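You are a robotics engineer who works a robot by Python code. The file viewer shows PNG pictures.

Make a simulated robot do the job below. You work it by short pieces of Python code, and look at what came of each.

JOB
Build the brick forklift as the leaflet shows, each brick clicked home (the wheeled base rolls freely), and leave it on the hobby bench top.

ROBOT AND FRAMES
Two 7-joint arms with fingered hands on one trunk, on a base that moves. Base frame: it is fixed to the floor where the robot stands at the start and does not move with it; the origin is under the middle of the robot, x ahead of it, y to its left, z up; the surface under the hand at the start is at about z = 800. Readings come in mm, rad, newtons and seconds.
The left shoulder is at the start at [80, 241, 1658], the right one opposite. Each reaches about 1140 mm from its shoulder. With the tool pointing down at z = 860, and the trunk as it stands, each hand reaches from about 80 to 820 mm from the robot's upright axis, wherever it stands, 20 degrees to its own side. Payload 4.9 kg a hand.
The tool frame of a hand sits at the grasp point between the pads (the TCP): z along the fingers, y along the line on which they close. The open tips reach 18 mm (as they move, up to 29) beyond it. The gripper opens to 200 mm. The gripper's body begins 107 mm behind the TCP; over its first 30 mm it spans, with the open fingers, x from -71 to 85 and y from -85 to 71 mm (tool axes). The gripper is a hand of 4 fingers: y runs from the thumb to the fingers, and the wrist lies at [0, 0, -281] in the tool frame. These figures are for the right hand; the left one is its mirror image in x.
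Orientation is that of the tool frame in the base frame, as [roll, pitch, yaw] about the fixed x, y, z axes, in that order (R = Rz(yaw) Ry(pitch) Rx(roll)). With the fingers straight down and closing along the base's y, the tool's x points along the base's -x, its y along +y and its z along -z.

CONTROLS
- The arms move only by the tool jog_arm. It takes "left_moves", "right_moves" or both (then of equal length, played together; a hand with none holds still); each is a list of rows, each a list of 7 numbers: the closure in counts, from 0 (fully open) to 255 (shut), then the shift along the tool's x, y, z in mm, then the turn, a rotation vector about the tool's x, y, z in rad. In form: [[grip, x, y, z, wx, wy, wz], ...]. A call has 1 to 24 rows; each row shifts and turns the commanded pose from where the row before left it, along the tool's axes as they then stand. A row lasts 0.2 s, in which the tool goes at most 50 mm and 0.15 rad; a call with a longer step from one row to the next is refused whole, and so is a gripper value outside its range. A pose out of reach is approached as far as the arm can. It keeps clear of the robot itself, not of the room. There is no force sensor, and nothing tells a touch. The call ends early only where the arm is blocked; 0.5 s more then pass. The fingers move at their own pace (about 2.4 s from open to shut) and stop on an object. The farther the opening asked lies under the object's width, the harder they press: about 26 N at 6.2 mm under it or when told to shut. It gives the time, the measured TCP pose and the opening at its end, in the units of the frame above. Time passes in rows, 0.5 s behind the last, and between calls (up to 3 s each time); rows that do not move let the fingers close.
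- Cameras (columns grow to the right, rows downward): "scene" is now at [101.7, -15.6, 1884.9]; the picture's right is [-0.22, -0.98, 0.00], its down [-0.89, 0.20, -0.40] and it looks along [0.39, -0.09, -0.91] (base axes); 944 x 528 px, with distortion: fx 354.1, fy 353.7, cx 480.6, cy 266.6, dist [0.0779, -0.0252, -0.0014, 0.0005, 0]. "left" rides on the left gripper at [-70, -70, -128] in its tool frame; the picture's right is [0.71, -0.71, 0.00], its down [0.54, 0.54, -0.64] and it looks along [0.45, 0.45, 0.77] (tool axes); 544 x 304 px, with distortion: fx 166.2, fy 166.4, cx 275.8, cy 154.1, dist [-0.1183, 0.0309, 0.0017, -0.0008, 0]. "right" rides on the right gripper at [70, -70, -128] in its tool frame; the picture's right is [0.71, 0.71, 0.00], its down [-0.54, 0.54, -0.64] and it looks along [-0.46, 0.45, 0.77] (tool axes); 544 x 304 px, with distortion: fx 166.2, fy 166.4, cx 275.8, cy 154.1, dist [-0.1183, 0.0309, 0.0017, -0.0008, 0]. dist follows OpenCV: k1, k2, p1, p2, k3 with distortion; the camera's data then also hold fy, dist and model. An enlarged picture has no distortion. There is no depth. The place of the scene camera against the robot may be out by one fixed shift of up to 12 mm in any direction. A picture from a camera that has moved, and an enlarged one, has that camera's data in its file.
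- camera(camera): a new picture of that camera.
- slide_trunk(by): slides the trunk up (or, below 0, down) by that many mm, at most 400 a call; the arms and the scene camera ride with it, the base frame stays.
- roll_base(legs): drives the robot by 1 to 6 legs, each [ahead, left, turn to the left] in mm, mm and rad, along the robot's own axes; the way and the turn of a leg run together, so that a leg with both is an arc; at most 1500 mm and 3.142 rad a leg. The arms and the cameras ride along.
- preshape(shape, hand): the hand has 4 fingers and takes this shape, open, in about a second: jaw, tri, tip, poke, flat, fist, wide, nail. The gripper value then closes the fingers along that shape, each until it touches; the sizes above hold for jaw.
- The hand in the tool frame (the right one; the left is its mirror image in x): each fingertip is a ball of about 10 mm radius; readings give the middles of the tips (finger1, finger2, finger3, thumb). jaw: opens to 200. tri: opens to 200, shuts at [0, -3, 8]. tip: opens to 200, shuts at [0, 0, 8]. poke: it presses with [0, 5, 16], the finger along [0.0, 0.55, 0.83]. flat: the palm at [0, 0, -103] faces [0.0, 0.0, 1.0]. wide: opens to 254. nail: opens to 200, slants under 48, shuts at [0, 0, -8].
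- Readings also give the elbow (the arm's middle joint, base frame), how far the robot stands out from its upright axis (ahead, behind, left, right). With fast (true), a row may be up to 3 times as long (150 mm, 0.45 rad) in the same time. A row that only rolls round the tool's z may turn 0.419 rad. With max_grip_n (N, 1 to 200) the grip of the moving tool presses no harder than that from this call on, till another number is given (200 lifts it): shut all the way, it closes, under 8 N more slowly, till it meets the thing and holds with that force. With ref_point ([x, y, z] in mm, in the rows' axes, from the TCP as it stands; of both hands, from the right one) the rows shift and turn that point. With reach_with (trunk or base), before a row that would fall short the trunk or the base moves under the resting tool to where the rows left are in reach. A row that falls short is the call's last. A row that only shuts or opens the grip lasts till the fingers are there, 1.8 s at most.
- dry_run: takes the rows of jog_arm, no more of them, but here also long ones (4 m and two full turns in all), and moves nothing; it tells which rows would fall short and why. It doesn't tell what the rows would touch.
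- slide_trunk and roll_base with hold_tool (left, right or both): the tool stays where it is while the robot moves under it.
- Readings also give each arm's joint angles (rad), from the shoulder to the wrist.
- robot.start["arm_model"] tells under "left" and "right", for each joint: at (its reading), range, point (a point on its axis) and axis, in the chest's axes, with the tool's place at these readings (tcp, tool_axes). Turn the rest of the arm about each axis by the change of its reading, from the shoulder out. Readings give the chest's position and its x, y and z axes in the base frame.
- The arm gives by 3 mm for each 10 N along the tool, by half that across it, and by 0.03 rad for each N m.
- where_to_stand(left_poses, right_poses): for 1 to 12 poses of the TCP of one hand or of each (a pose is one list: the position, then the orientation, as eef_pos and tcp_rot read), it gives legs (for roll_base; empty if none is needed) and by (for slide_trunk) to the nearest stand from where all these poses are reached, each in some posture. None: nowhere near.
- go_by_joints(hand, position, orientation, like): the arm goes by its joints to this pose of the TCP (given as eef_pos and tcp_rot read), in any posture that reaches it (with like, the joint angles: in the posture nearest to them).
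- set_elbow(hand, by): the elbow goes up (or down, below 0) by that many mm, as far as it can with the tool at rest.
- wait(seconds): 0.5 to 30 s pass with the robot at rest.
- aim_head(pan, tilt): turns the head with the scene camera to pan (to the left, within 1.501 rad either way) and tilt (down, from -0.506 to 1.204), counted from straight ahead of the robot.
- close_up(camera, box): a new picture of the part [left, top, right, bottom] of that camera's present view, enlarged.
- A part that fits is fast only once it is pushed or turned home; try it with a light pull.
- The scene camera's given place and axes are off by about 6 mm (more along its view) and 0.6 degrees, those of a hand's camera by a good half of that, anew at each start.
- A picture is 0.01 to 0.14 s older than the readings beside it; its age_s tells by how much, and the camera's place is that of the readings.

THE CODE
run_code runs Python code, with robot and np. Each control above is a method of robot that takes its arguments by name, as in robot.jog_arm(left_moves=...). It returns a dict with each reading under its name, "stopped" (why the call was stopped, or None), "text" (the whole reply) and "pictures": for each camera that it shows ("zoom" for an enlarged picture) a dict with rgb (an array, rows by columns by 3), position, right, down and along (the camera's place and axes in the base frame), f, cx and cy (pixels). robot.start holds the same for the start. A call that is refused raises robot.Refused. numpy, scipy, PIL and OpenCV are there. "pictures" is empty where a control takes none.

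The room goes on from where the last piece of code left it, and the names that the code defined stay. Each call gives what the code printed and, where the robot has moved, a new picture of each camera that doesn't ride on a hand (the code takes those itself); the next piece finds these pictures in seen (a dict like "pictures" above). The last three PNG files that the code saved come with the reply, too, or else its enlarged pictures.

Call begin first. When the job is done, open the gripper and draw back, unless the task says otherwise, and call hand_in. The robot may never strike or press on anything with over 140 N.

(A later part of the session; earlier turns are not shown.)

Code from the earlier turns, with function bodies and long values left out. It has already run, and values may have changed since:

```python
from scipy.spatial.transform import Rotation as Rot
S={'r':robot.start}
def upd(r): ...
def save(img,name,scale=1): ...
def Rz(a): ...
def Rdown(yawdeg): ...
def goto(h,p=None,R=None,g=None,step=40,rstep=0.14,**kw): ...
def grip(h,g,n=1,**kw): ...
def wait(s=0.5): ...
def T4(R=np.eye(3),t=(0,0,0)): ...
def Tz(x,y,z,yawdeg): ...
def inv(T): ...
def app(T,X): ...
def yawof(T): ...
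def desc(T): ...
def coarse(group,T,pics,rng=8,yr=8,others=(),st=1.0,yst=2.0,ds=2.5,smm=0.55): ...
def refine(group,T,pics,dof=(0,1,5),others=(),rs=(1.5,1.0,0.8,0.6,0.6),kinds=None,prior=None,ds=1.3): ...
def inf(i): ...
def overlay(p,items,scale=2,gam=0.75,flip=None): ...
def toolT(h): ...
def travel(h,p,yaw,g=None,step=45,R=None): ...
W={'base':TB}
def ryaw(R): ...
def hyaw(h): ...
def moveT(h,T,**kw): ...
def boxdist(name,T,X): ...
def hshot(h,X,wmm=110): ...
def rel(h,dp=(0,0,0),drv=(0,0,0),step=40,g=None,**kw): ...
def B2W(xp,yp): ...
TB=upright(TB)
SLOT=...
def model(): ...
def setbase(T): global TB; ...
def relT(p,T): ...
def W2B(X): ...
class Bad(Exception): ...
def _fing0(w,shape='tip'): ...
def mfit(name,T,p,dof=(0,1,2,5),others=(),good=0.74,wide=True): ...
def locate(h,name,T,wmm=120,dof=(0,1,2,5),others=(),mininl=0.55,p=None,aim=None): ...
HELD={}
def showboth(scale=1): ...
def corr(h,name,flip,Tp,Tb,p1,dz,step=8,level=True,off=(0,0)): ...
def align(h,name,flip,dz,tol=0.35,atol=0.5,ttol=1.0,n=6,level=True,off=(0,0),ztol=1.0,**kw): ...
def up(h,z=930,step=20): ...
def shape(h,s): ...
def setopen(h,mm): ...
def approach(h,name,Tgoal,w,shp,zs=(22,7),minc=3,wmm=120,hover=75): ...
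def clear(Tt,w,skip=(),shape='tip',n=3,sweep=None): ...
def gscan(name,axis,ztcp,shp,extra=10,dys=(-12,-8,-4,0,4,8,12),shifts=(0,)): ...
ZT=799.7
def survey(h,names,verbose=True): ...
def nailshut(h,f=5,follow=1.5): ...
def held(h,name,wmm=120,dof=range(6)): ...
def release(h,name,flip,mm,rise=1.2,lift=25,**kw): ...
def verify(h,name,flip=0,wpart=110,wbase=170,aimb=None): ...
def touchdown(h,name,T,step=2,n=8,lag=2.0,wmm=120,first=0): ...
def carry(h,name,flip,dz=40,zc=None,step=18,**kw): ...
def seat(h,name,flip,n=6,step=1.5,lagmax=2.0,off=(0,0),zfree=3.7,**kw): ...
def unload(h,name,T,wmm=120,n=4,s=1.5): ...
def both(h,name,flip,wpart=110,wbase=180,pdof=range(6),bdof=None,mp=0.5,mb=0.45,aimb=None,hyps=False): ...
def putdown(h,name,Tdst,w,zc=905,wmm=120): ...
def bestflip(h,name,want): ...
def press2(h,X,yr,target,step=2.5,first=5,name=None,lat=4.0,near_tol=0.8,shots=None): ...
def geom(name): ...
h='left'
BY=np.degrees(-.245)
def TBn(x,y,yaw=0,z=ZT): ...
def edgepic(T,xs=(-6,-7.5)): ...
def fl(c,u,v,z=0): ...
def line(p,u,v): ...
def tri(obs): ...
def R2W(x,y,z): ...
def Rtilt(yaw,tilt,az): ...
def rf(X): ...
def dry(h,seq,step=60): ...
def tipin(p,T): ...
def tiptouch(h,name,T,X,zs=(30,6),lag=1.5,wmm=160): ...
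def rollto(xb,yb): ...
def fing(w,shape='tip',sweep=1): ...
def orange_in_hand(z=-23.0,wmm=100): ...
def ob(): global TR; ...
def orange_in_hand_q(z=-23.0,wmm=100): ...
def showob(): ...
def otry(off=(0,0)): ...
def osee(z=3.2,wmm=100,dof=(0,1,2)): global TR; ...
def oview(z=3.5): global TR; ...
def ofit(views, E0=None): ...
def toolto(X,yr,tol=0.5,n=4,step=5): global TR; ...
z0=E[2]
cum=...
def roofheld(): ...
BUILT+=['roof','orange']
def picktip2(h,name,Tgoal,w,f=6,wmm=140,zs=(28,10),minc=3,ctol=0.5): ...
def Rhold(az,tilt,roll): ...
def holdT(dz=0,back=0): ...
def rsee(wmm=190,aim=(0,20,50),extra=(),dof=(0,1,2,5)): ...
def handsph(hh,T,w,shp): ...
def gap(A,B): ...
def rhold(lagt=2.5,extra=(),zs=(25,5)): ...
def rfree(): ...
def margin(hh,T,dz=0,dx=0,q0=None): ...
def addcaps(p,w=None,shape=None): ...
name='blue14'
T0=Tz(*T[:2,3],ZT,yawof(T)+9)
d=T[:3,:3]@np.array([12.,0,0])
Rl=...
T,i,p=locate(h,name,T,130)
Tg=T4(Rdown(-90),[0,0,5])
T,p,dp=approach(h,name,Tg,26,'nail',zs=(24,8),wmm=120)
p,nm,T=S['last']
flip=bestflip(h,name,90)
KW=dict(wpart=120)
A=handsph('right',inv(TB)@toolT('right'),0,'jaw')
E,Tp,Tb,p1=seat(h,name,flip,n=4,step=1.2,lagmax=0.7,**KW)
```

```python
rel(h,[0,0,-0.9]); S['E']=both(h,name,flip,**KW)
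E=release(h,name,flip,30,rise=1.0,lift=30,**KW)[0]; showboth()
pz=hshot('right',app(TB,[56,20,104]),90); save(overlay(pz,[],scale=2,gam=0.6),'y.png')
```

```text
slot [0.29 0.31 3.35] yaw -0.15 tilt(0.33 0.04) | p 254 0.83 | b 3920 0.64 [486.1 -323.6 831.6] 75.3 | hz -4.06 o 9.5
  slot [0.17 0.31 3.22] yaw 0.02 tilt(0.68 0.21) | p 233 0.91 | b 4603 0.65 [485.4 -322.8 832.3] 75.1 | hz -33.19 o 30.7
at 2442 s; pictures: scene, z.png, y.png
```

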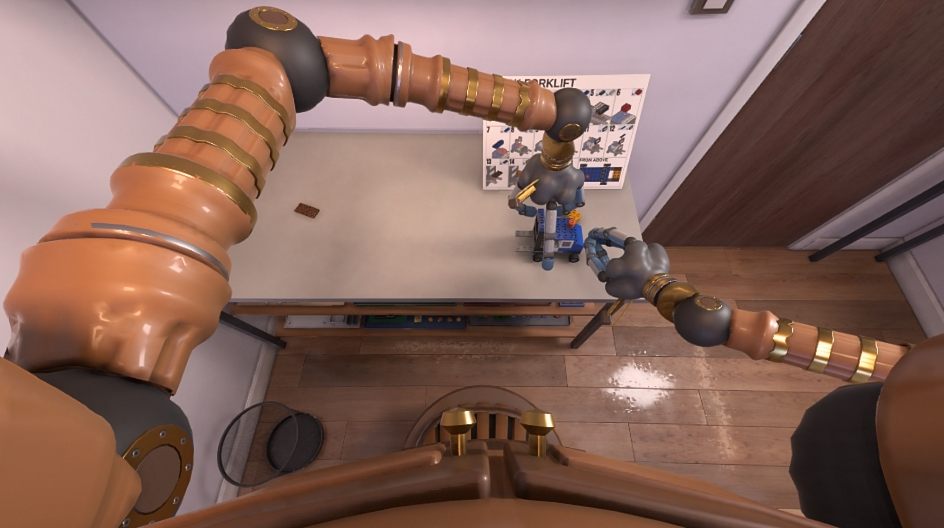

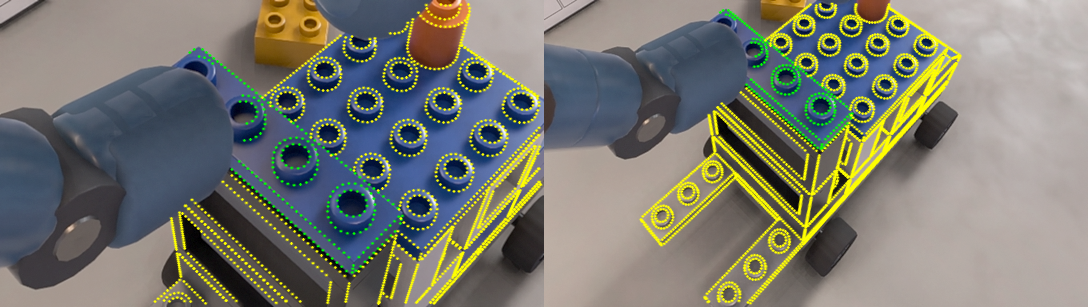

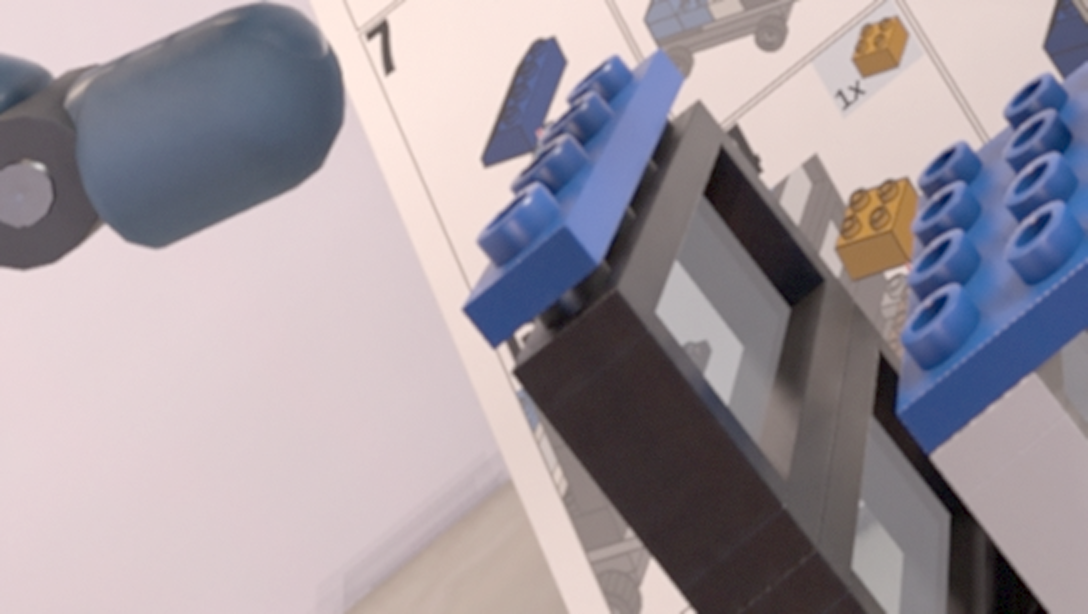

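```python
W[name]=TB@T4(t=SLOT[name])@E@T4(Rz(np.radians(flip)))
up(h,1030); X=B2W(560,-20); travel(h,[X[0],X[1],1030],yawof(TB)-30); shape(h,'jaw'); grip(h,255,2,max_grip_n=200); wait(1.5)
Tt=holdT(35,10); r=goto('right',Tt[:3,3],Tt[:3,:3],step=15); print(r['right_joint angles'])
rhold(2.5,extra=[name]); print(S['r']['right_joint angles'])
Th=TB@T4(Rdown(-45),[56,0,175]); moveT(h,Th,step=20); print(S['r']['left_joint angles'])
press2(h,[56,0,112.8+3.2+20.3+3],-45,8.5,step=1.6,first=4.5,name=name,lat=3.5)
t,Tb,ib,p=rsee(extra=[name]); print('right thumb',t)
setopen(h,90); E=verify(h,name,flip,**KW)
pz=hshot('right',app(TB,[56,20,90]),110); save(overlay(pz,[],scale=2,gam=0.55),'y.png')
```

```text
[1.449, 1.26, -2.442, 2.293, -0.457, -0.7, 1.504]
rhold [-23.95  23.24  88.53] (-23.5 24.0 85.3 lag 0.7 th [-8.0, 7.3]) (-24.0 23.0 83.8 lag 0.8 th [-8.0, 7.3]) (-24.0 23.0 82.8 lag 1.2 th [-8.0, 7.3]) (-24.0 23.8 82.4 lag 2.4 th [-8.0, 7.3]) n2450 inl 0.51 rms 0.21
[1.447, 1.183, -2.459, 2.187, -0.522, -0.654, 1.517]
[0.11, 1.548, -1.887, 1.609, 1.532, -1.253, -2.433]
  press from [ 56.08  -0.72 138.96] (55.4 -0.3 z136.76 lag2.3 0.72) (55.4 -0.4 z136.77 lag3.9 0.72) (55.8 -0.6 z135.68 lag4.4 0.73) (55.6 -0.6 z134.94 lag5.3 0.71) (55.7 -0.8 z134.32 lag6.3 0.70) (55.2 -0.4 z133.61 lag7.2 0.72) (55.2 -0.4 z133.50 lag8.6 0.72)
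right thumb [-23.04  23.94  82.22]
  slot [-0.36 0.58 -0.43] yaw 0.04 tilt(2.03 0.10) | p 335 0.94 | b 3428 0.72 [487.9 -323.8 832.2] 75.2 | hz -50.74 o 90.0
VERIFY blue14 [-0.25 0.87 -1.03] yaw 0.06 tilt(2.47 -0.38) corner heights [-0.91 -0.48 -1.57 -1.15] n536 inl 0.91 rms 0.10 n3509 inl 0.72 rms 0.14
at 2485 s; pictures: scene, z.png, y.png
```

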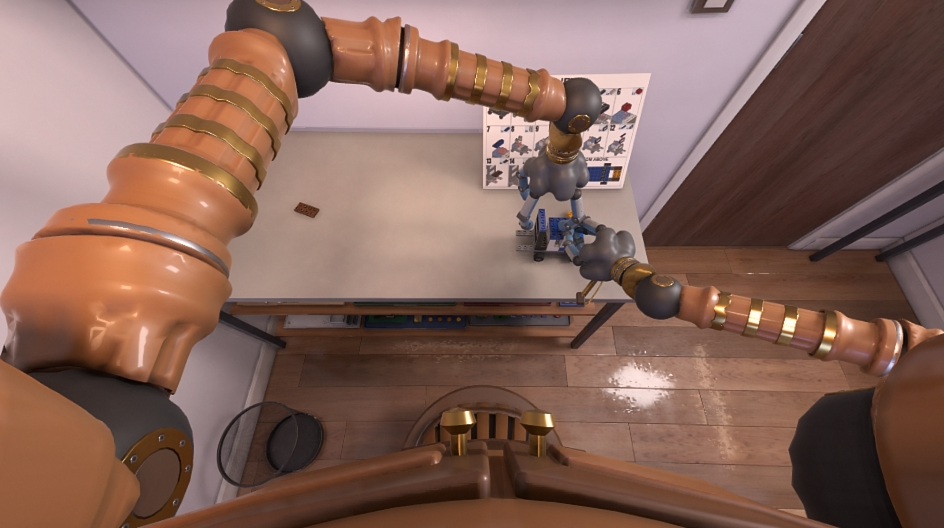

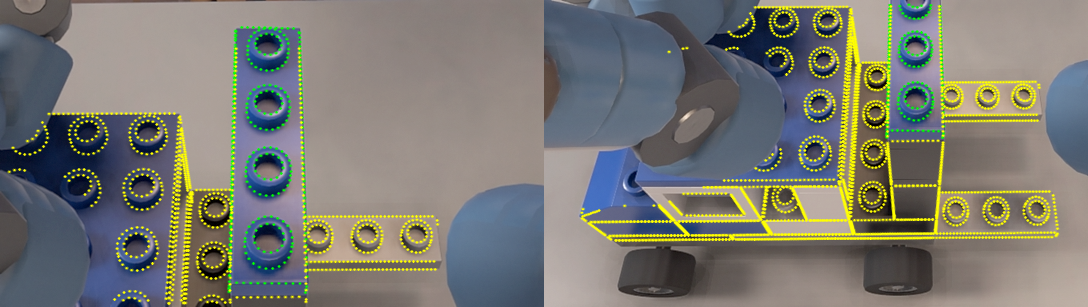

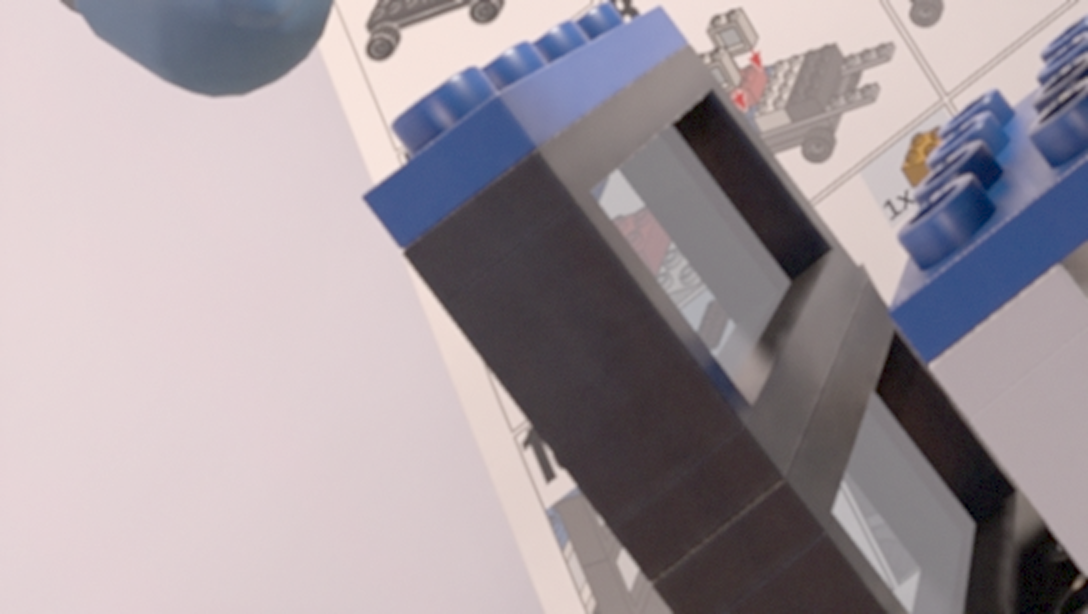

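```python
grip(h,255,2,max_grip_n=200); wait(2)
press2(h,[57.3,0,112.8+20.5+3],-45,10,step=2,first=6,name=name,lat=3.5)
pz=hshot('right',app(TB,[56,25,100]),60); save(overlay(pz,[],scale=2,gam=0.55),'y.png')
BUILT.append(name); setbase(TB)
up(h,1030); X=B2W(560,20); travel(h,[X[0],X[1],1030],yawof(TB)+30)
rfree(); rel('right',TB[:3,:3]@np.array([-20,30,0.]),step=15)
```

```text
press from [ 56.77   0.53 135.75] (56.0 -0.4 z133.87 lag4.1 0.70) (55.4 -0.4 z133.60 lag5.8 0.71) (55.2 -0.3 z132.92 lag7.2 0.68) (54.3 -0.3 z133.94 lag10.2 0.68)
at 2522 s; pictures: scene, y.png
```

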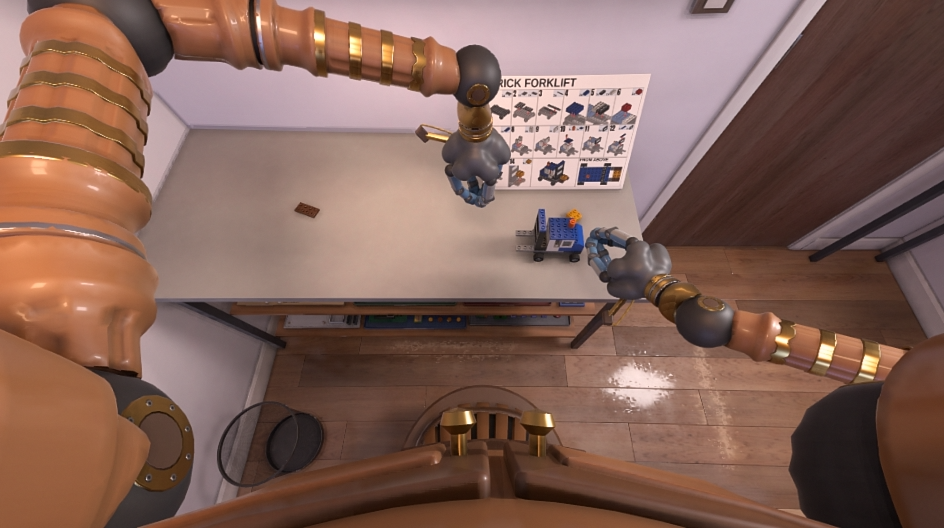

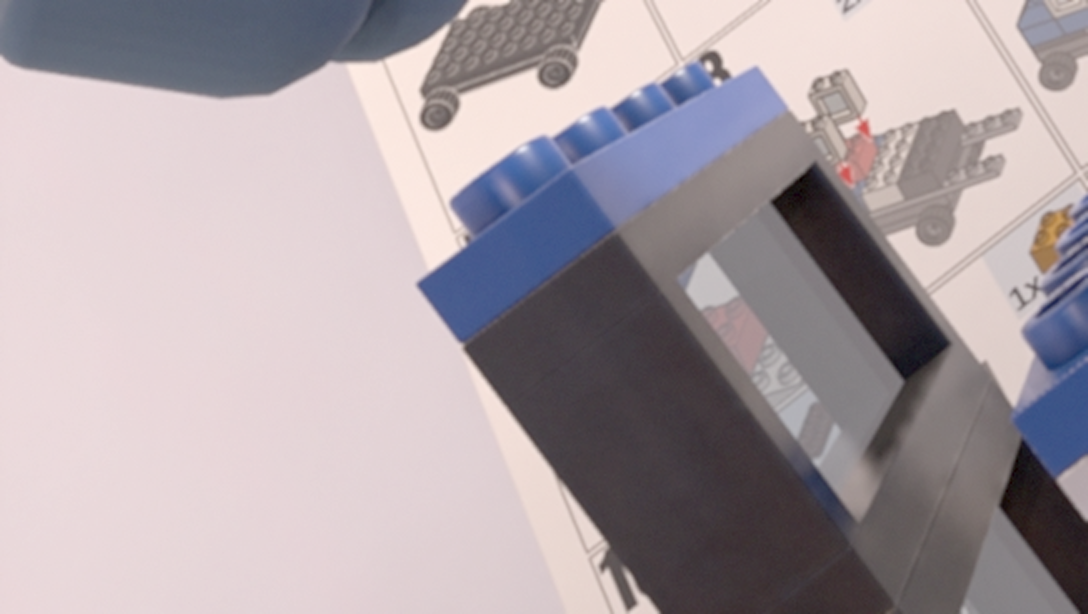

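```python
name='yellow'
gscan(name,'y',22,'tip',extra=10,dys=(-8,-4,0,4,8)); gscan(name,'x',22,'tip',extra=10,dys=(-8,-4,0,4,8))
print('jaw',clear(W[name]@T4(Rdown(0),[0,0,22]),42,[name],'jaw'))
def fingdroop(w,r=131,z=-2):
    f=[(c,rr) for c,rr in _fing0(w,'tip') if abs(c[1])>0]
    for s in(1,-1): f+=[(np.array([s*a,0,b],float),rr) for a,b,rr in [(r,z,11),(r-3,z-16,13),(r-9,z-38,12),(108,-66,14),(85,-95,15),(58,-120,18)]]
    return f
def clr(Tm,f,skip=()):
    X=app(Tm,[c for c,r in f]); rr=np.array([r for c,r in f]); o=[(round(float((boxdist(k,Tl,X)-rr).min()),1),k) for k,Tl in model() if k not in skip]
    return sorted(o)[:2],round(float((X[:,2]-rr).min()+32.6),1)
for pitch in (22,25,28):
    for sk in (0,5,8):
        Rm=Rtilt(-sk,pitch,180-sk); Tm=T4(Rm,np.array([96,0,6.4+3.2+8.4+15])-Rm@[0,0,8])
        print(pitch,sk,'3N',clr(Tm,fingdroop(28)),'open',clr(Tm,_fing0(42,'tip')))
```

```text
yellow y shift 0 -8:-13 leaflet | -4:-13 leaflet | 0:-13 leaflet | 4:-13 leaflet | 8:-9 leaflet
yellow x shift 0 -8:-13 greyR | -4:-13 base | 0:-14 wwin4 | 4:-14 wwin4 | 8:-14 wwin4
jaw [(9.0, 'wwinB'), (9.4, 'roof'), (13.3, 'base')]
22 0 3N ([(-9.2, 'orange'), (6.3, 'roof')], 14.8) open ([(-5.7, 'orange'), (11.5, 'greyL')], 16.3)
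22 5 3N ([(-0.3, 'orange'), (5.9, 'roof')], 14.8) open ([(2.6, 'orange'), (11.1, 'greyL')], 16.3)
22 8 3N ([(5.7, 'orange'), (6.3, 'roof')], 14.8) open ([(7.9, 'orange'), (10.9, 'greyL')], 16.3)
25 0 3N ([(-4.8, 'orange'), (10.8, 'greyL')], 8.3) open ([(0.1, 'orange'), (11.5, 'greyL')], 9.0)
25 5 3N ([(1.9, 'orange'), (10.6, 'greyL')], 8.3) open ([(6.3, 'orange'), (11.1, 'greyL')], 9.0)
25 8 3N ([(7.0, 'orange'), (10.6, 'greyL')], 8.3) open ([(10.9, 'greyL'), (10.9, 'greyR')], 9.0)
28 0 3N ([(1.1, 'orange'), (10.8, 'greyL')], 1.9) open ([(6.5, 'orange'), (11.5, 'greyL')], 1.8)
28 5 3N ([(6.0, 'orange'), (10.6, 'greyL')], 1.9) open ([(11.0, 'orange'), (11.1, 'greyL')], 1.8)
28 8 3N ([(10.0, 'orange'), (10.6, 'greyL')], 1.9) open ([(10.9, 'greyL'), (10.9, 'greyR')], 1.8)
at 2522 s; pictures: none, as the robot has not moved
```

```python
Tg=T4(Rdown(90),[0,0,23]); Tw=W[name]@Tg
A=handsph('right',toolT('right'),0,'jaw'); print('gap',[gap(A,handsph('left',T4(t=[0,0,dz])@Tw,44,'jaw')) for dz in (0,80,180)])
setopen(h,44); r=travel(h,[*Tw[:2,3],1010],ryaw(Tw[:3,:3]),step=25); print(r['stopped'],r['left_joint angles'],W2B(np.array(r['left_elbow'])))
T,p,dp=approach(h,name,Tg,42,'jaw',zs=(30,10),wmm=120,hover=110)
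rel(h,[dp[0],dp[1],dp[2]-10],step=3); wait(0.5); T,i,p=locate(h,name,T,120); print('down',desc(relT(p,T)),inf(i))
grip(h,255,3,max_grip_n=6); wait(1.5); wait(1)
T,i,p=locate(h,name,T,120,dof=range(6),mininl=0.5); print('shut',desc(relT(p,T)),inf(i),S['r'][h+'_opening'],S['r'][h+'_fingertips']); HELD[h]=inv(p['toolv'])@T
rel(h,[0,0,10],step=3); wait(1); held(h,name); p,nm,T=S['last']; save(overlay(p,[(name,T,(0,255,0))],scale=1),'z.png')
```

```text
gap [93.75518229140198, 96.88880380481106, 114.1907133605634]
None [-0.232, 1.445, -1.766, 0.93, 1.587, -1.333, -1.339] [ 450.24   98.55 1389.7 ]
clear [(9.0, 'wwinB'), (9.6, 'roof'), (13.6, 'base')]
q [-0.264, 1.377, -1.766, 0.859, 1.543, -1.293, -1.367]
seen [567.22 -406.90 799.70] yaw 21.96 tilt(0.00 0.00) n337 inl 0.85 rms 0.10
 servo [567.59 -407.57 799.80] yaw 21.98 tilt(0.00 0.00) n235 inl 0.90 rms 0.11 err [ 0.23  1.71 -0.91] [-0.1   0.09  0.34]
 servo [567.21 -408.15 800.41] yaw 21.91 tilt(0.00 0.00) n242 inl 0.91 rms 0.10 err [ 0.44 -0.66 -0.4 ] [ 0.16 -0.18 -0.2 ]
 servo [566.87 -408.90 799.63] yaw 21.90 tilt(0.00 0.00) n287 inl 0.91 rms 0.11 err [-1.28  0.58  0.23] [-0.27  0.28 -0.15]
 servo [567.39 -407.12 799.27] yaw 21.96 tilt(0.00 0.00) n286 inl 0.91 rms 0.11 err [-0.02  0.15 -0.18] [0.   0.11 0.38]
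down [1.14 -0.52 -22.41] yaw -89.61 tilt(-0.08 -0.07) n306 inl 0.89 rms 0.10
shut [0.41 0.74 -21.76] yaw -89.94 tilt(-0.78 0.40) n268 inl 0.90 rms 0.10 25.6 [[-22.1, -0.6, 8.2], [0.3, 25.4, 8.3], [24.0, 0.2, 8.4], [-0.7, -22.1, 7.5]]
held [0.40 0.72 -21.57] yaw -90.56 tilt(0.61 -0.14) n266 inl 0.91 rms 0.10 z 811.6 25.9
at 2545 s; pictures: scene, z.png
```

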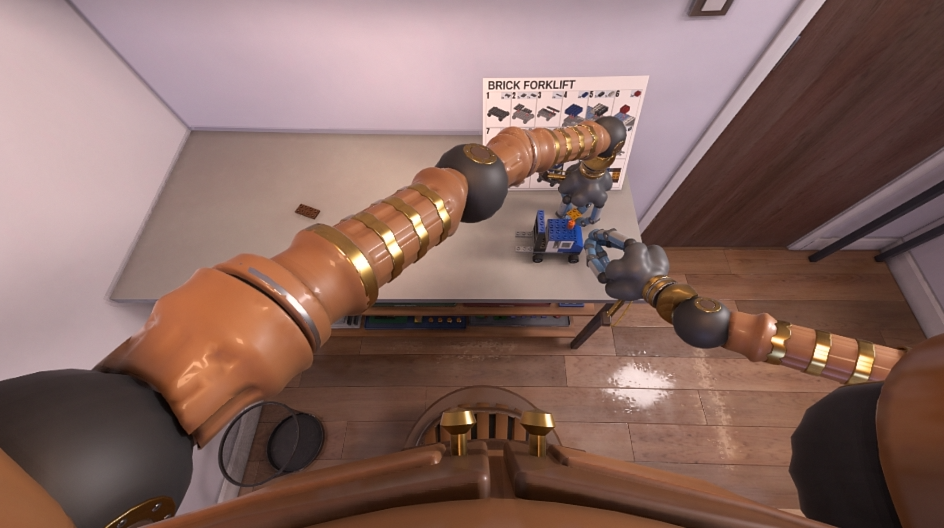

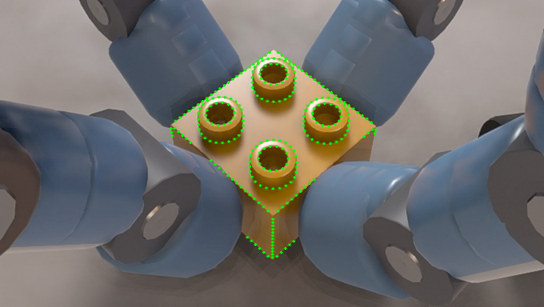

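```python
up(h,1000,step=10); X=B2W(600,40); travel(h,[X[0],X[1],1000],hyaw(h)+45,step=20); upd(robot.set_elbow(hand='left',by=60))
Tdst=TBn(560,300,-45+0); print(ryaw((Tdst@inv(HELD[h]))[:3,:3]),hyaw(h))
Tdst=TBn(560,300,-90); print(ryaw((Tdst@inv(HELD[h]))[:3,:3]))
Tdst=TBn(560,300,135); print(ryaw((Tdst@inv(HELD[h]))[:3,:3]))
T=putdown(h,name,Tdst,44,zc=990)
survey(h,['brown']); print(S['r']['left_joint angles'])
```

```text
31.52162649004114 156.50865612553423
-13.478373509958843
-148.47837350995886
held [-0.18 1.07 -22.06] yaw -90.16 tilt(0.77 0.41) n267 inl 0.91 rms 0.09 z 968.3 25.2
held [0.07 0.98 -21.65] yaw -89.82 tilt(-0.34 -0.12) n271 inl 0.88 rms 0.10 z 820.5 26.1
held [0.19 0.90 -21.52] yaw -90.11 tilt(-0.29 -0.07) n271 inl 0.88 rms 0.10 z 804.6 26.1
put [614.72 154.84 799.93] yaw 120.78 tilt(0.00 0.00) n255 inl 0.95 rms 0.09
brown [766.27 337.13 799.70] yaw -37.30 tilt(0.00 0.00) n0 inl 0.00 rms 9.00 [-9. -9.] NO
[0.859, 1.492, -2.232, 1.752, 1.347, -0.934, 0.213]
at 2571 s; pictures: scene, z.png
```

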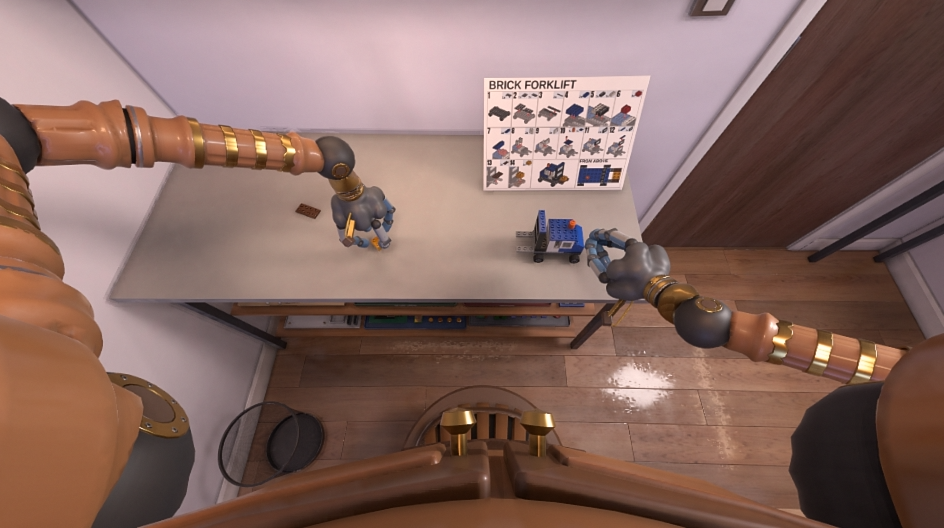

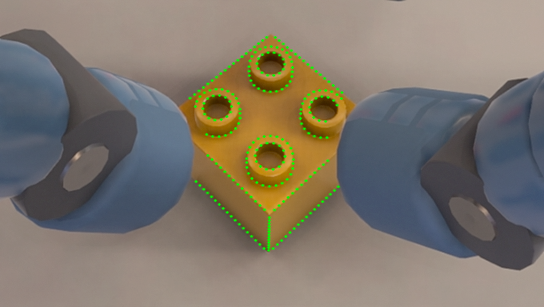

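```python
T=picktip2(h,name,T4(Rdown(90),[0,0,21.5]),42,f=6,wmm=120)
up(h,900,step=10); TBr=W['brown'].copy()
r=travel(h,[*TBr[:2,3],890],yawof(TBr)-90,step=20); wait(0.5); print(r['left_joint angles'],W2B(np.array(r['left_elbow'])))
held(h,name); To=S['last'][2]
p=hshot(h,app(TBr,[0,0,6]),150); T,sc=coarse('brown',TBr,p,rng=10,yr=4,others=[(name,To)],smm=0.45); TBr,i,p=locate(h,'brown',T,p=p,others=[(name,To)]); print(desc(TBr),inf(i)); W['brown']=TBr
save(overlay(p,[('brown',TBr,(0,255,0))],scale=2),'z.png')
```

```text
clear [(79.2, 'brown'), (269.0, 'leaflet'), (277.0, 'greyL')]
q [0.885, 1.625, -2.168, 1.871, 1.433, -0.984, 0.227]
seen [616.39 155.38 799.93] yaw 120.76 tilt(0.00 0.00) n337 inl 0.95 rms 0.09
 servo [615.99 155.51 800.60] yaw 120.87 tilt(0.00 0.00) n293 inl 0.95 rms 0.08 err [-0.13  0.4   0.66] [ 0.02 -0.29  0.25]
 servo [615.24 153.72 798.80] yaw 120.72 tilt(0.00 0.00) n318 inl 0.92 rms 0.09 err [ 0.41  0.05 -0.44] [-0.52  0.2   0.14]
down [0.27 -0.09 -19.99] yaw -89.82 tilt(-0.50 -0.16) n326 inl 0.90 rms 0.10 [-0.08 -0.15 -1.51]
down [0.72 0.46 -21.36] yaw -89.84 tilt(-0.40 -0.27) n326 inl 0.92 rms 0.09 [-0.56  0.35 -0.14]
down [0.50 0.29 -21.69] yaw -89.81 tilt(-0.41 -0.27) n326 inl 0.92 rms 0.09 [-0.35  0.19  0.19]
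shut [0.45 0.19 -21.17] yaw -89.80 tilt(-0.22 -0.39) n309 inl 0.90 rms 0.10 27.1 [[-116.9, -0.3, 5.7], [-0.6, 24.5, 8.0], [115.5, -0.2, 6.3], [0.3, -22.7, 8.1]]
held [0.50 0.14 -21.15] yaw -89.76 tilt(-0.32 -0.34) n307 inl 0.92 rms 0.10 z 810.2 27.1
[0.976, 1.443, -2.079, 1.241, 1.616, -1.044, -0.084] [ 306.58  585.34 1374.9 ]
held [0.36 0.39 -21.51] yaw -89.86 tilt(-0.79 -0.44) n308 inl 0.89 rms 0.10 z 867.7 27.1
[774.38 343.84 800.69] yaw -35.30 tilt(0.00 0.00) n410 inl 0.89 rms 0.10
at 2596 s; pictures: scene, z.png
```

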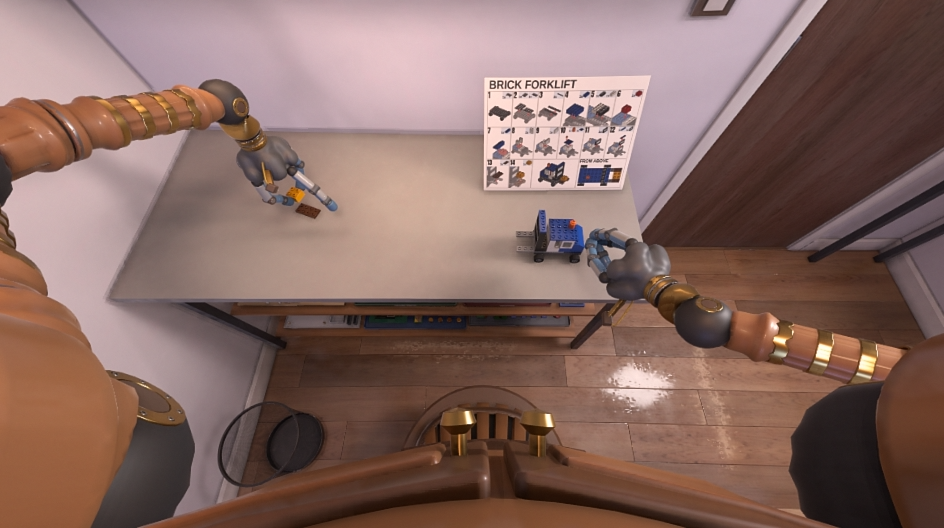

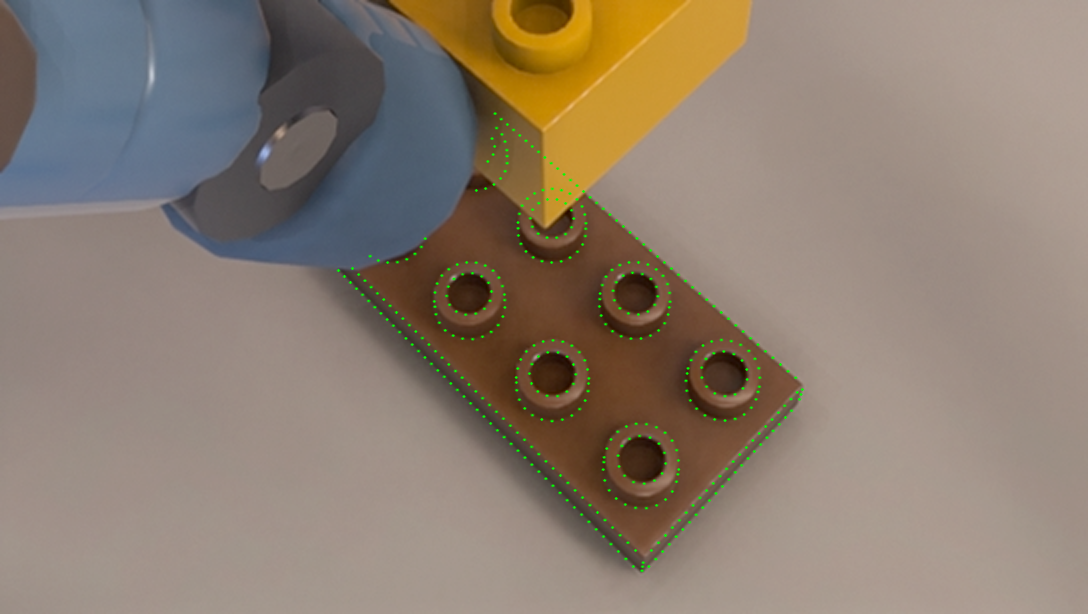

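```python
def yb(wmm=115):
    global TBr
    wait(0.5); Ty=toolT(h)@HELD[h]; p=hshot(h,app(TBr,[0,0,12]),wmm); Ty=p['toolv']@HELD[h]
    Ty,iy=mfit('yellow',Ty,p,range(6),others=[('brown',TBr)],wide=False); HELD[h]=inv(p['toolv'])@Ty
    T1,ib=mfit('brown',TBr,p,(0,1,2,5),others=[('yellow',Ty)],wide=False)
    if ib['inl']<0.55 or iy['inl']<0.55: save(overlay(p,[('brown',T1,(255,0,0)),('yellow',Ty,(0,255,0))],scale=2),'z.png'); raise Bad('fit')
    TBr=T1; E=inv(TBr@T4(t=[0,0,6.4]))@Ty; k=np.round(yawof(E)/90); E=E@T4(Rz(-k*np.pi/2)); S['yb']=(p,Ty,k); tz=app(inv(TBr),p['toolv'][:3,3])[2]
    print('  E',desc(E),'| y %.2f b %d %.2f'%(iy['inl'],ib['n'],ib['inl']),TBr[:3,3],'tool z %.2f'%tz); return E,tz
def ycorr(dz,gain=1.0,step=5):
    p,Ty,k=S['yb']; Tt=TBr@T4(Rz(k*np.pi/2),[0,0,6.4+dz])@inv(HELD[h]); dp=Tt[:3,3]-p['toolv'][:3,3]; drv=Rot.from_matrix(Tt[:3,:3]@p['toolv'][:3,:3].T).as_rotvec()
    rel(h,dp*[gain,gain,1],drv*gain,step=step)
def showyb(): p,Ty,k=S['yb']; save(overlay(p,[('brown',TBr,(255,255,0)),('yellow',Ty,(0,255,0))],scale=2),'z.png')
yb(170); ycorr(22,step=10); yb(140); ycorr(10); yb(); ycorr(5.6)
for k in range(6):
    E,tz=yb()
    if np.abs(E[:2,3]).max()<0.35 and abs(yawof(E))<0.8 and 4.3<E[2,3]<6.4: break
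    ycorr(5.4,0.8)
z0=tz; cum=0
for k in range(4):
    s=2.2 if k==0 else 1.0; rel(h,[0,0,-s]); cum+=s; E,tz=yb(); lag=tz-z0+cum; print('     lag %.1f'%lag)
    if lag>1.0: break
showyb()
```

```text
E [0.88 2.59 60.68] yaw 0.47 tilt(-0.53 0.84) | y 0.96 b 410 0.87 [774.45 343.87 800.62] tool z 88.57
  E [-0.23 -0.45 23.41] yaw -0.21 tilt(0.12 0.26) | y 0.88 b 251 0.86 [773.54 344.08 799.65] tool z 51.15
  E [-2.09 -0.86 13.92] yaw 0.63 tilt(0.10 -0.32) | y 0.90 b 200 0.76 [775.86 346.03 795.69] tool z 41.54
  E [1.28 0.58 4.36] yaw -0.54 tilt(0.62 -0.19) | y 0.90 b 186 0.84 [773.87 345.01 799.43] tool z 30.84
  E [0.83 0.11 4.59] yaw 0.18 tilt(0.60 -0.20) | y 0.92 b 195 0.86 [773.3  345.76 799.97] tool z 31.52
Traceback (most recent call last):
  File "code210", line 15, in <module>
    E,tz=yb()
         ~~^^
  File "code210", line 6, in yb
    if ib['inl']<0.55 or iy['inl']<0.55: save(overlay(p,[('brown',T1,(255,0,0)),('yellow',Ty,(0,255,0))],scale=2),'z.png'); raise Bad('fit')
                                                                                                                            ^^^^^^^^^^^^^^^^
Bad: fit
at 2604 s; pictures: scene, z.png
```

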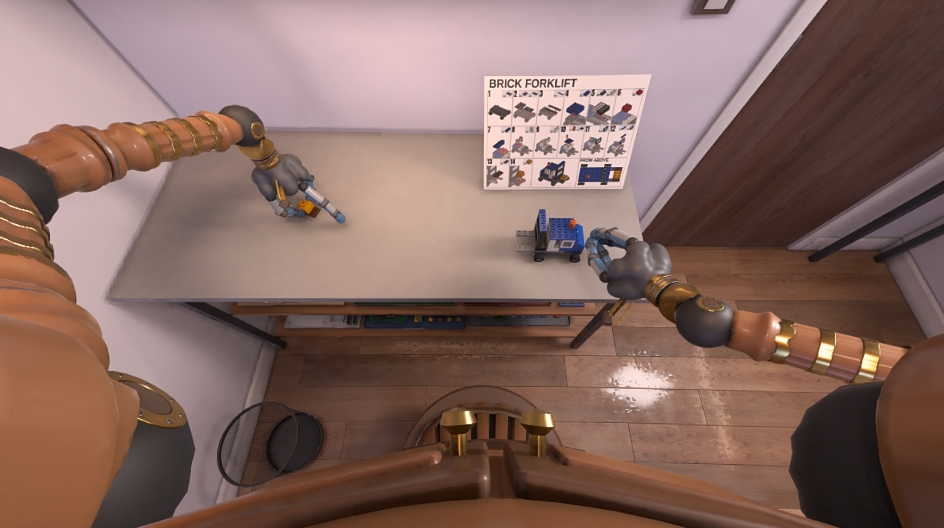

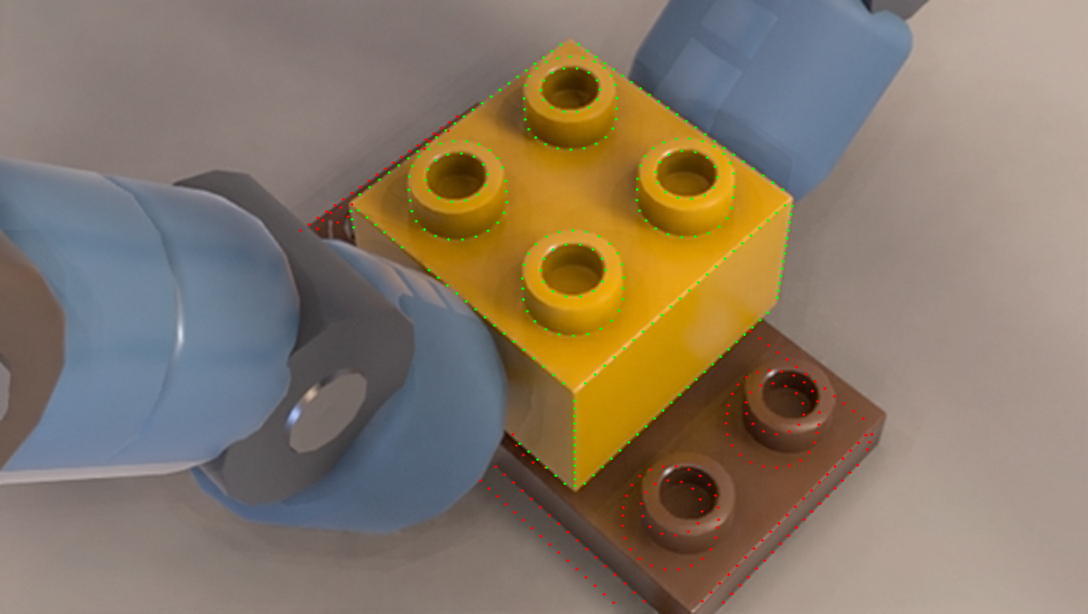

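```python
def fitbrown(T0,p,Ty):
    T1,sc=coarse('brown',Tz(*T0[:2,3],799.9,yawof(T0)),p,rng=4,yr=2,others=[('yellow',Ty)],smm=0.3)
    T1,i=refine('brown',T1,p,dof=(0,1,5),others=[('yellow',Ty)],rs=(1.2,1,.8,.6,.5))
    return refine('brown',T1,p,dof=(0,1,2,5),others=[('yellow',Ty)],rs=(.7,.6,.5,.5,.5))
def yb(wmm=125):
    global TBr
    wait(0.5); Ty=toolT(h)@HELD[h]; p=hshot(h,app(TBr,[0,0,9]),wmm); Ty=p['toolv']@HELD[h]
    Ty,iy=mfit('yellow',Ty,p,range(6),others=[('brown',TBr)],wide=False); HELD[h]=inv(p['toolv'])@Ty
    T1,ib=fitbrown(TBr,p,Ty)
    if ib['inl']<0.55 or iy['inl']<0.55: save(overlay(p,[('brown',T1,(255,0,0)),('yellow',Ty,(0,255,0))],scale=2),'z.png'); raise Bad('fit')
    TBr=T1; E=inv(TBr@T4(t=[0,0,6.4]))@Ty; k=np.round(yawof(E)/90); E=E@T4(Rz(-k*np.pi/2)); S['yb']=(p,Ty,k); tz=app(inv(TBr),p['toolv'][:3,3])[2]
    print('  E',desc(E),'| y %.2f b %d %.2f'%(iy['inl'],ib['n'],ib['inl']),TBr[:3,3],'tool z %.2f'%tz); return E,tz
for k in range(7):
    E,tz=yb()
    if np.abs(E[:2,3]).max()<0.35 and abs(yawof(E))<0.8 and 4.3<E[2,3]<6.4: break
    ycorr(5.4,0.8)
z0=tz; cum=0
for k in range(4):
    s=2.2 if k==0 else 1.0; rel(h,[0,0,-s]); cum+=s; E,tz=yb(); lag=tz-z0+cum; print('     lag %.1f'%lag)
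    if lag>1.0: break
showyb()
```

```text
E [-0.12 -0.11 3.99] yaw -0.13 tilt(-0.77 0.06) | y 0.89 b 218 0.89 [775.52 343.85 799.9 ] tool z 31.27
  E [-0.69 -0.48 5.48] yaw -0.05 tilt(-0.11 -0.09) | y 0.91 b 207 0.85 [775.84 344.48 800.21] tool z 32.84
  E [-0.66 -0.48 5.46] yaw -0.05 tilt(-0.12 -0.22) | y 0.91 b 210 0.85 [776.55 343.34 799.59] tool z 32.77
  E [-0.18 -0.11 4.02] yaw -0.12 tilt(0.17 0.40) | y 0.91 b 210 0.86 [775.46 344.04 799.35] tool z 31.34
  E [-0.55 -0.40 5.17] yaw -0.19 tilt(0.01 -0.27) | y 0.90 b 212 0.83 [776.84 343.32 800.08] tool z 32.50
  E [-0.05 -0.08 3.89] yaw -0.24 tilt(-0.13 0.22) | y 0.90 b 217 0.86 [775.62 343.48 801.64] tool z 31.20
  E [-0.51 -0.31 4.76] yaw -0.01 tilt(0.14 0.26) | y 0.91 b 214 0.82 [775.59 343.27 803.01] tool z 32.16
  E [-0.46 -0.34 4.95] yaw -0.20 tilt(0.19 -0.09) | y 0.89 b 212 0.90 [777.3  344.   801.42] tool z 32.32
     lag 2.4
at 2613 s; pictures: scene, z.png
```

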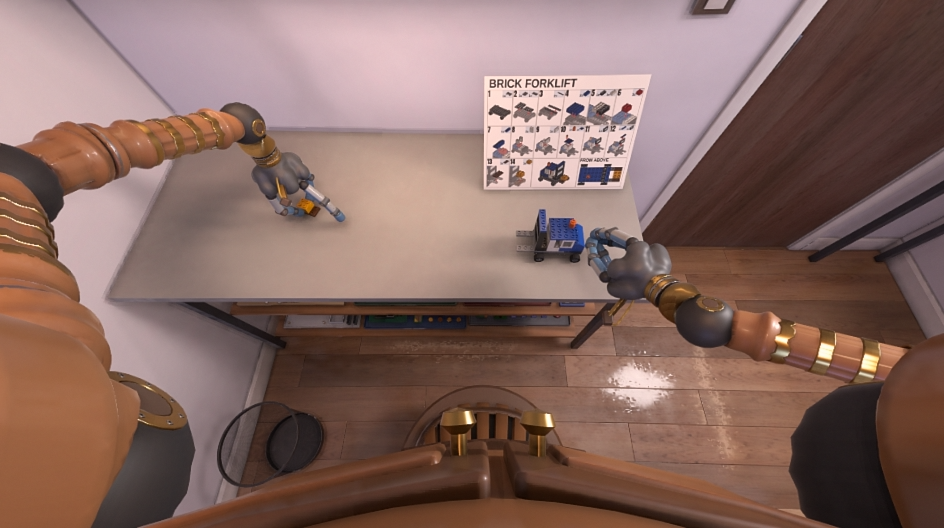

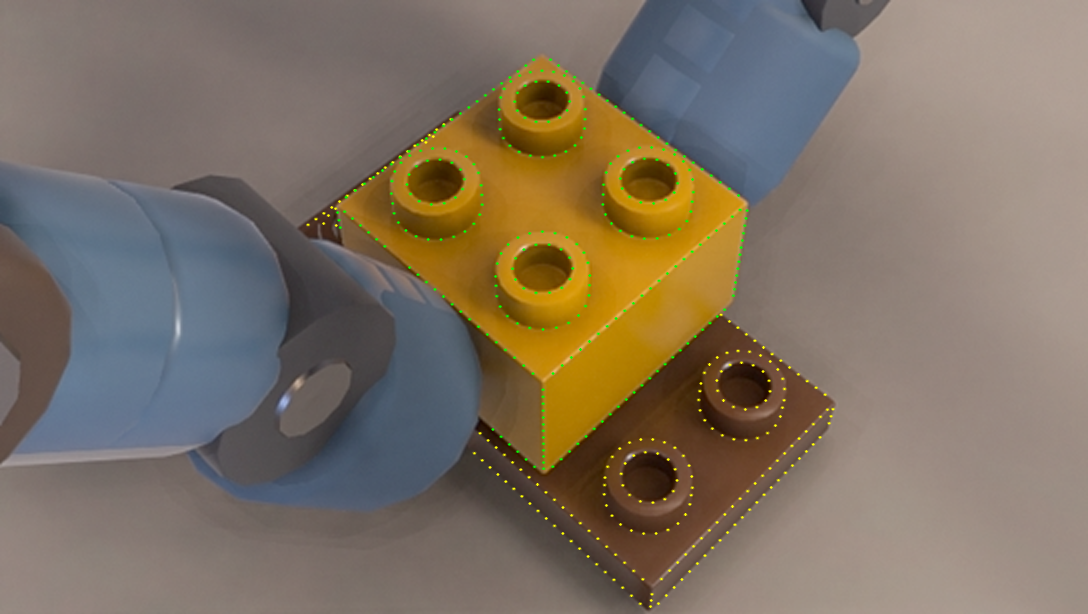

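```python
PAIR=lambda gap_: [('brown',np.eye(4)),('yellow',T4(t=[0,0,6.4+gap_]))]
def pair(gap_=3.0,wmm=125,T=None,dof=range(6),verbose=True):
    """pose of the pair (brown's frame), fitted as one body"""
    wait(0.5); T0=toolT(h)@HELD[h] if T is None else T; p=hshot(h,app(T0,[0,0,14]),wmm); T0=p['toolv']@HELD[h] if T is None else T
    T1,i=mfit(PAIR(gap_),T0,p,dof,wide=False); S['pair']=(p,T1)
    if T is None: HELD[h]=inv(p['toolv'])@T1
    if verbose: print('  pair',desc(relT(p,T1)),inf(i),'z %.1f'%T1[2,3],'eef z',S['r'][h+'_eef_pos'][2],S['r'][h+'_opening'])
    return T1,i,p
p,Ty,k=S['yb']; HELD[h]=inv(p['toolv'])@Ty@T4(Rz(-k*np.pi/2),[0,0,-9.4])
grip(h,255,2,max_grip_n=10); T,i,p=pair()
for g_ in (1.5,2,2.5,3,3.5,4): print(g_,inf(refine(PAIR(g_),T,p,dof=range(6),rs=(.8,.6,.5,.5))[1]))
for k in range(5):
    rel(h,[0,0,-1.0]); T,i,p=pair()
```

```text
pair [0.68 -0.07 -30.29] yaw 90.49 tilt(-0.62 0.58) n517 inl 0.89 rms 0.11 z 803.4 eef z 832.3 25.8
1.5 n518 inl 0.53 rms 0.15
2 n520 inl 0.77 rms 0.15
2.5 n520 inl 0.83 rms 0.14
3 n517 inl 0.88 rms 0.11
3.5 n514 inl 0.90 rms 0.10
4 n513 inl 0.88 rms 0.10
  pair [0.65 -0.00 -30.34] yaw 90.45 tilt(-0.64 0.48) n516 inl 0.88 rms 0.11 z 800.7 eef z 831.9 25.8
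  pair [0.49 0.19 -30.50] yaw 90.52 tilt(-0.64 0.33) n520 inl 0.88 rms 0.11 z 799.9 eef z 830.7 26.1
  pair [0.61 0.13 -30.11] yaw 90.56 tilt(-0.73 0.28) n521 inl 0.87 rms 0.11 z 799.9 eef z 830.3 26.1
  pair [0.41 -0.04 -29.85] yaw 90.41 tilt(-0.49 1.01) n529 inl 0.88 rms 0.10 z 800.8 eef z 828.2 27.3
  pair [0.47 -0.02 -29.58] yaw 90.46 tilt(-0.44 1.02) n530 inl 0.86 rms 0.10 z 800.7 eef z 827.8 27.2
at 2618 s; pictures: scene, 4599_zoom.png, 4602_zoom.png, 4605_zoom.png
```

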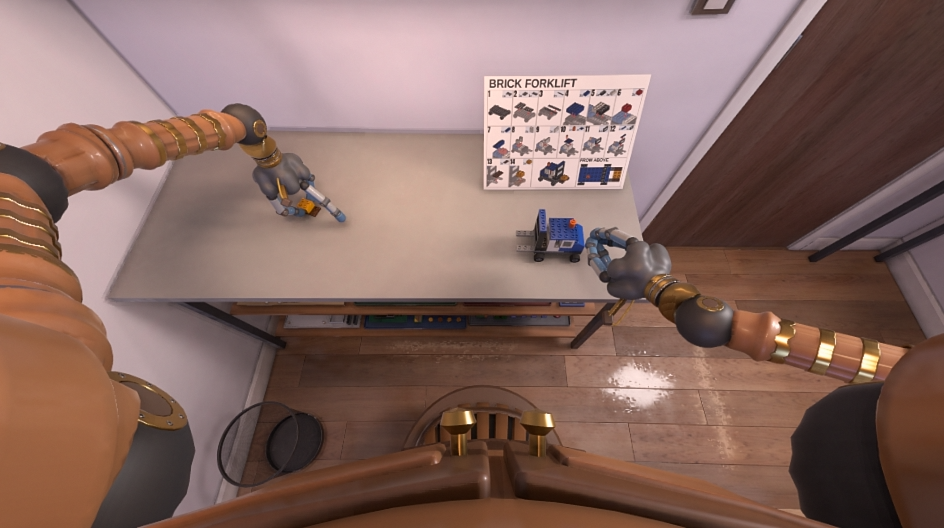

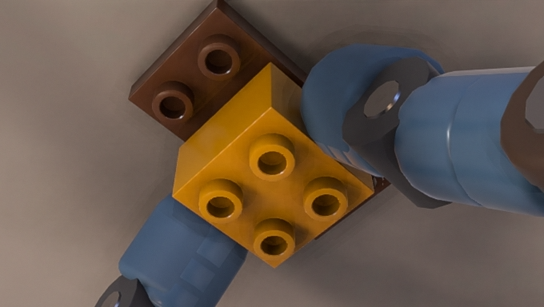

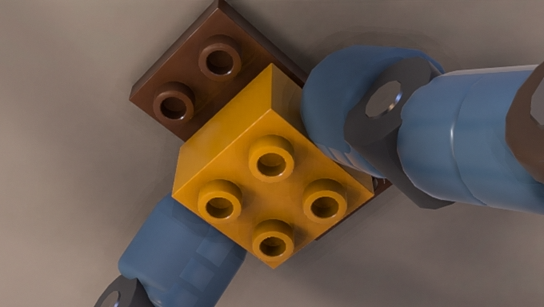

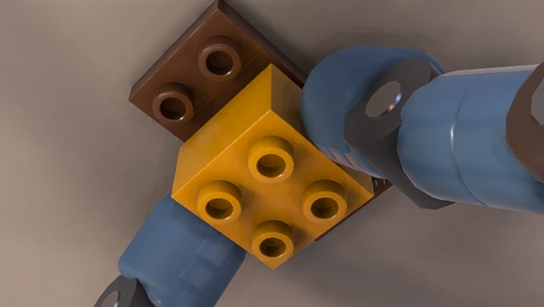

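```python
def gapof(p,T):
    o=[(round(refine(PAIR(g_),T,p,dof=range(6),rs=(.8,.6,.5,.5))[1]['inl'],2),g_) for g_ in (0,1,1.5,2,2.5,3,3.5,4)]; print('  gap',o); return max(o)[1]
gapof(p,T)
rel(h,[0,0,-1.2]); T,i,p=pair(); g_=gapof(p,T)
rel(h,[0,0,4],step=2); grip(h,255,2,max_grip_n=6); rel(h,[0,0,8],step=3); wait(2); T,i,p=pair(g_); wait(3); T,i,p=pair(g_); gapof(p,T)
save(overlay(p,[(PAIR(g_),T,(0,255,0))],scale=2),'z.png')
```

```text
gap [(0.52, 0), (0.54, 1), (0.54, 1.5), (0.8, 2), (0.86, 2.5), (0.87, 3), (0.87, 3.5), (0.86, 4)]
  pair [0.13 0.28 -29.70] yaw 90.46 tilt(-0.08 0.76) n532 inl 0.85 rms 0.10 z 799.5 eef z 829.7 27.6
  gap [(0.49, 0), (0.56, 1), (0.54, 1.5), (0.82, 2), (0.85, 2.5), (0.85, 3), (0.85, 3.5), (0.82, 4)]
  pair [0.34 1.10 -31.40] yaw 90.36 tilt(-0.85 -1.67) n518 inl 0.83 rms 0.12 z 807.9 eef z 839.2 26.9
  pair [0.40 0.83 -31.20] yaw 90.31 tilt(-0.94 -0.21) n527 inl 0.81 rms 0.13 z 808.1 eef z 839.2 27.7
  gap [(0.5, 0), (0.56, 1), (0.55, 1.5), (0.71, 2), (0.83, 2.5), (0.84, 3), (0.81, 3.5), (0.81, 4)]
at 2628 s; pictures: scene, z.png
```

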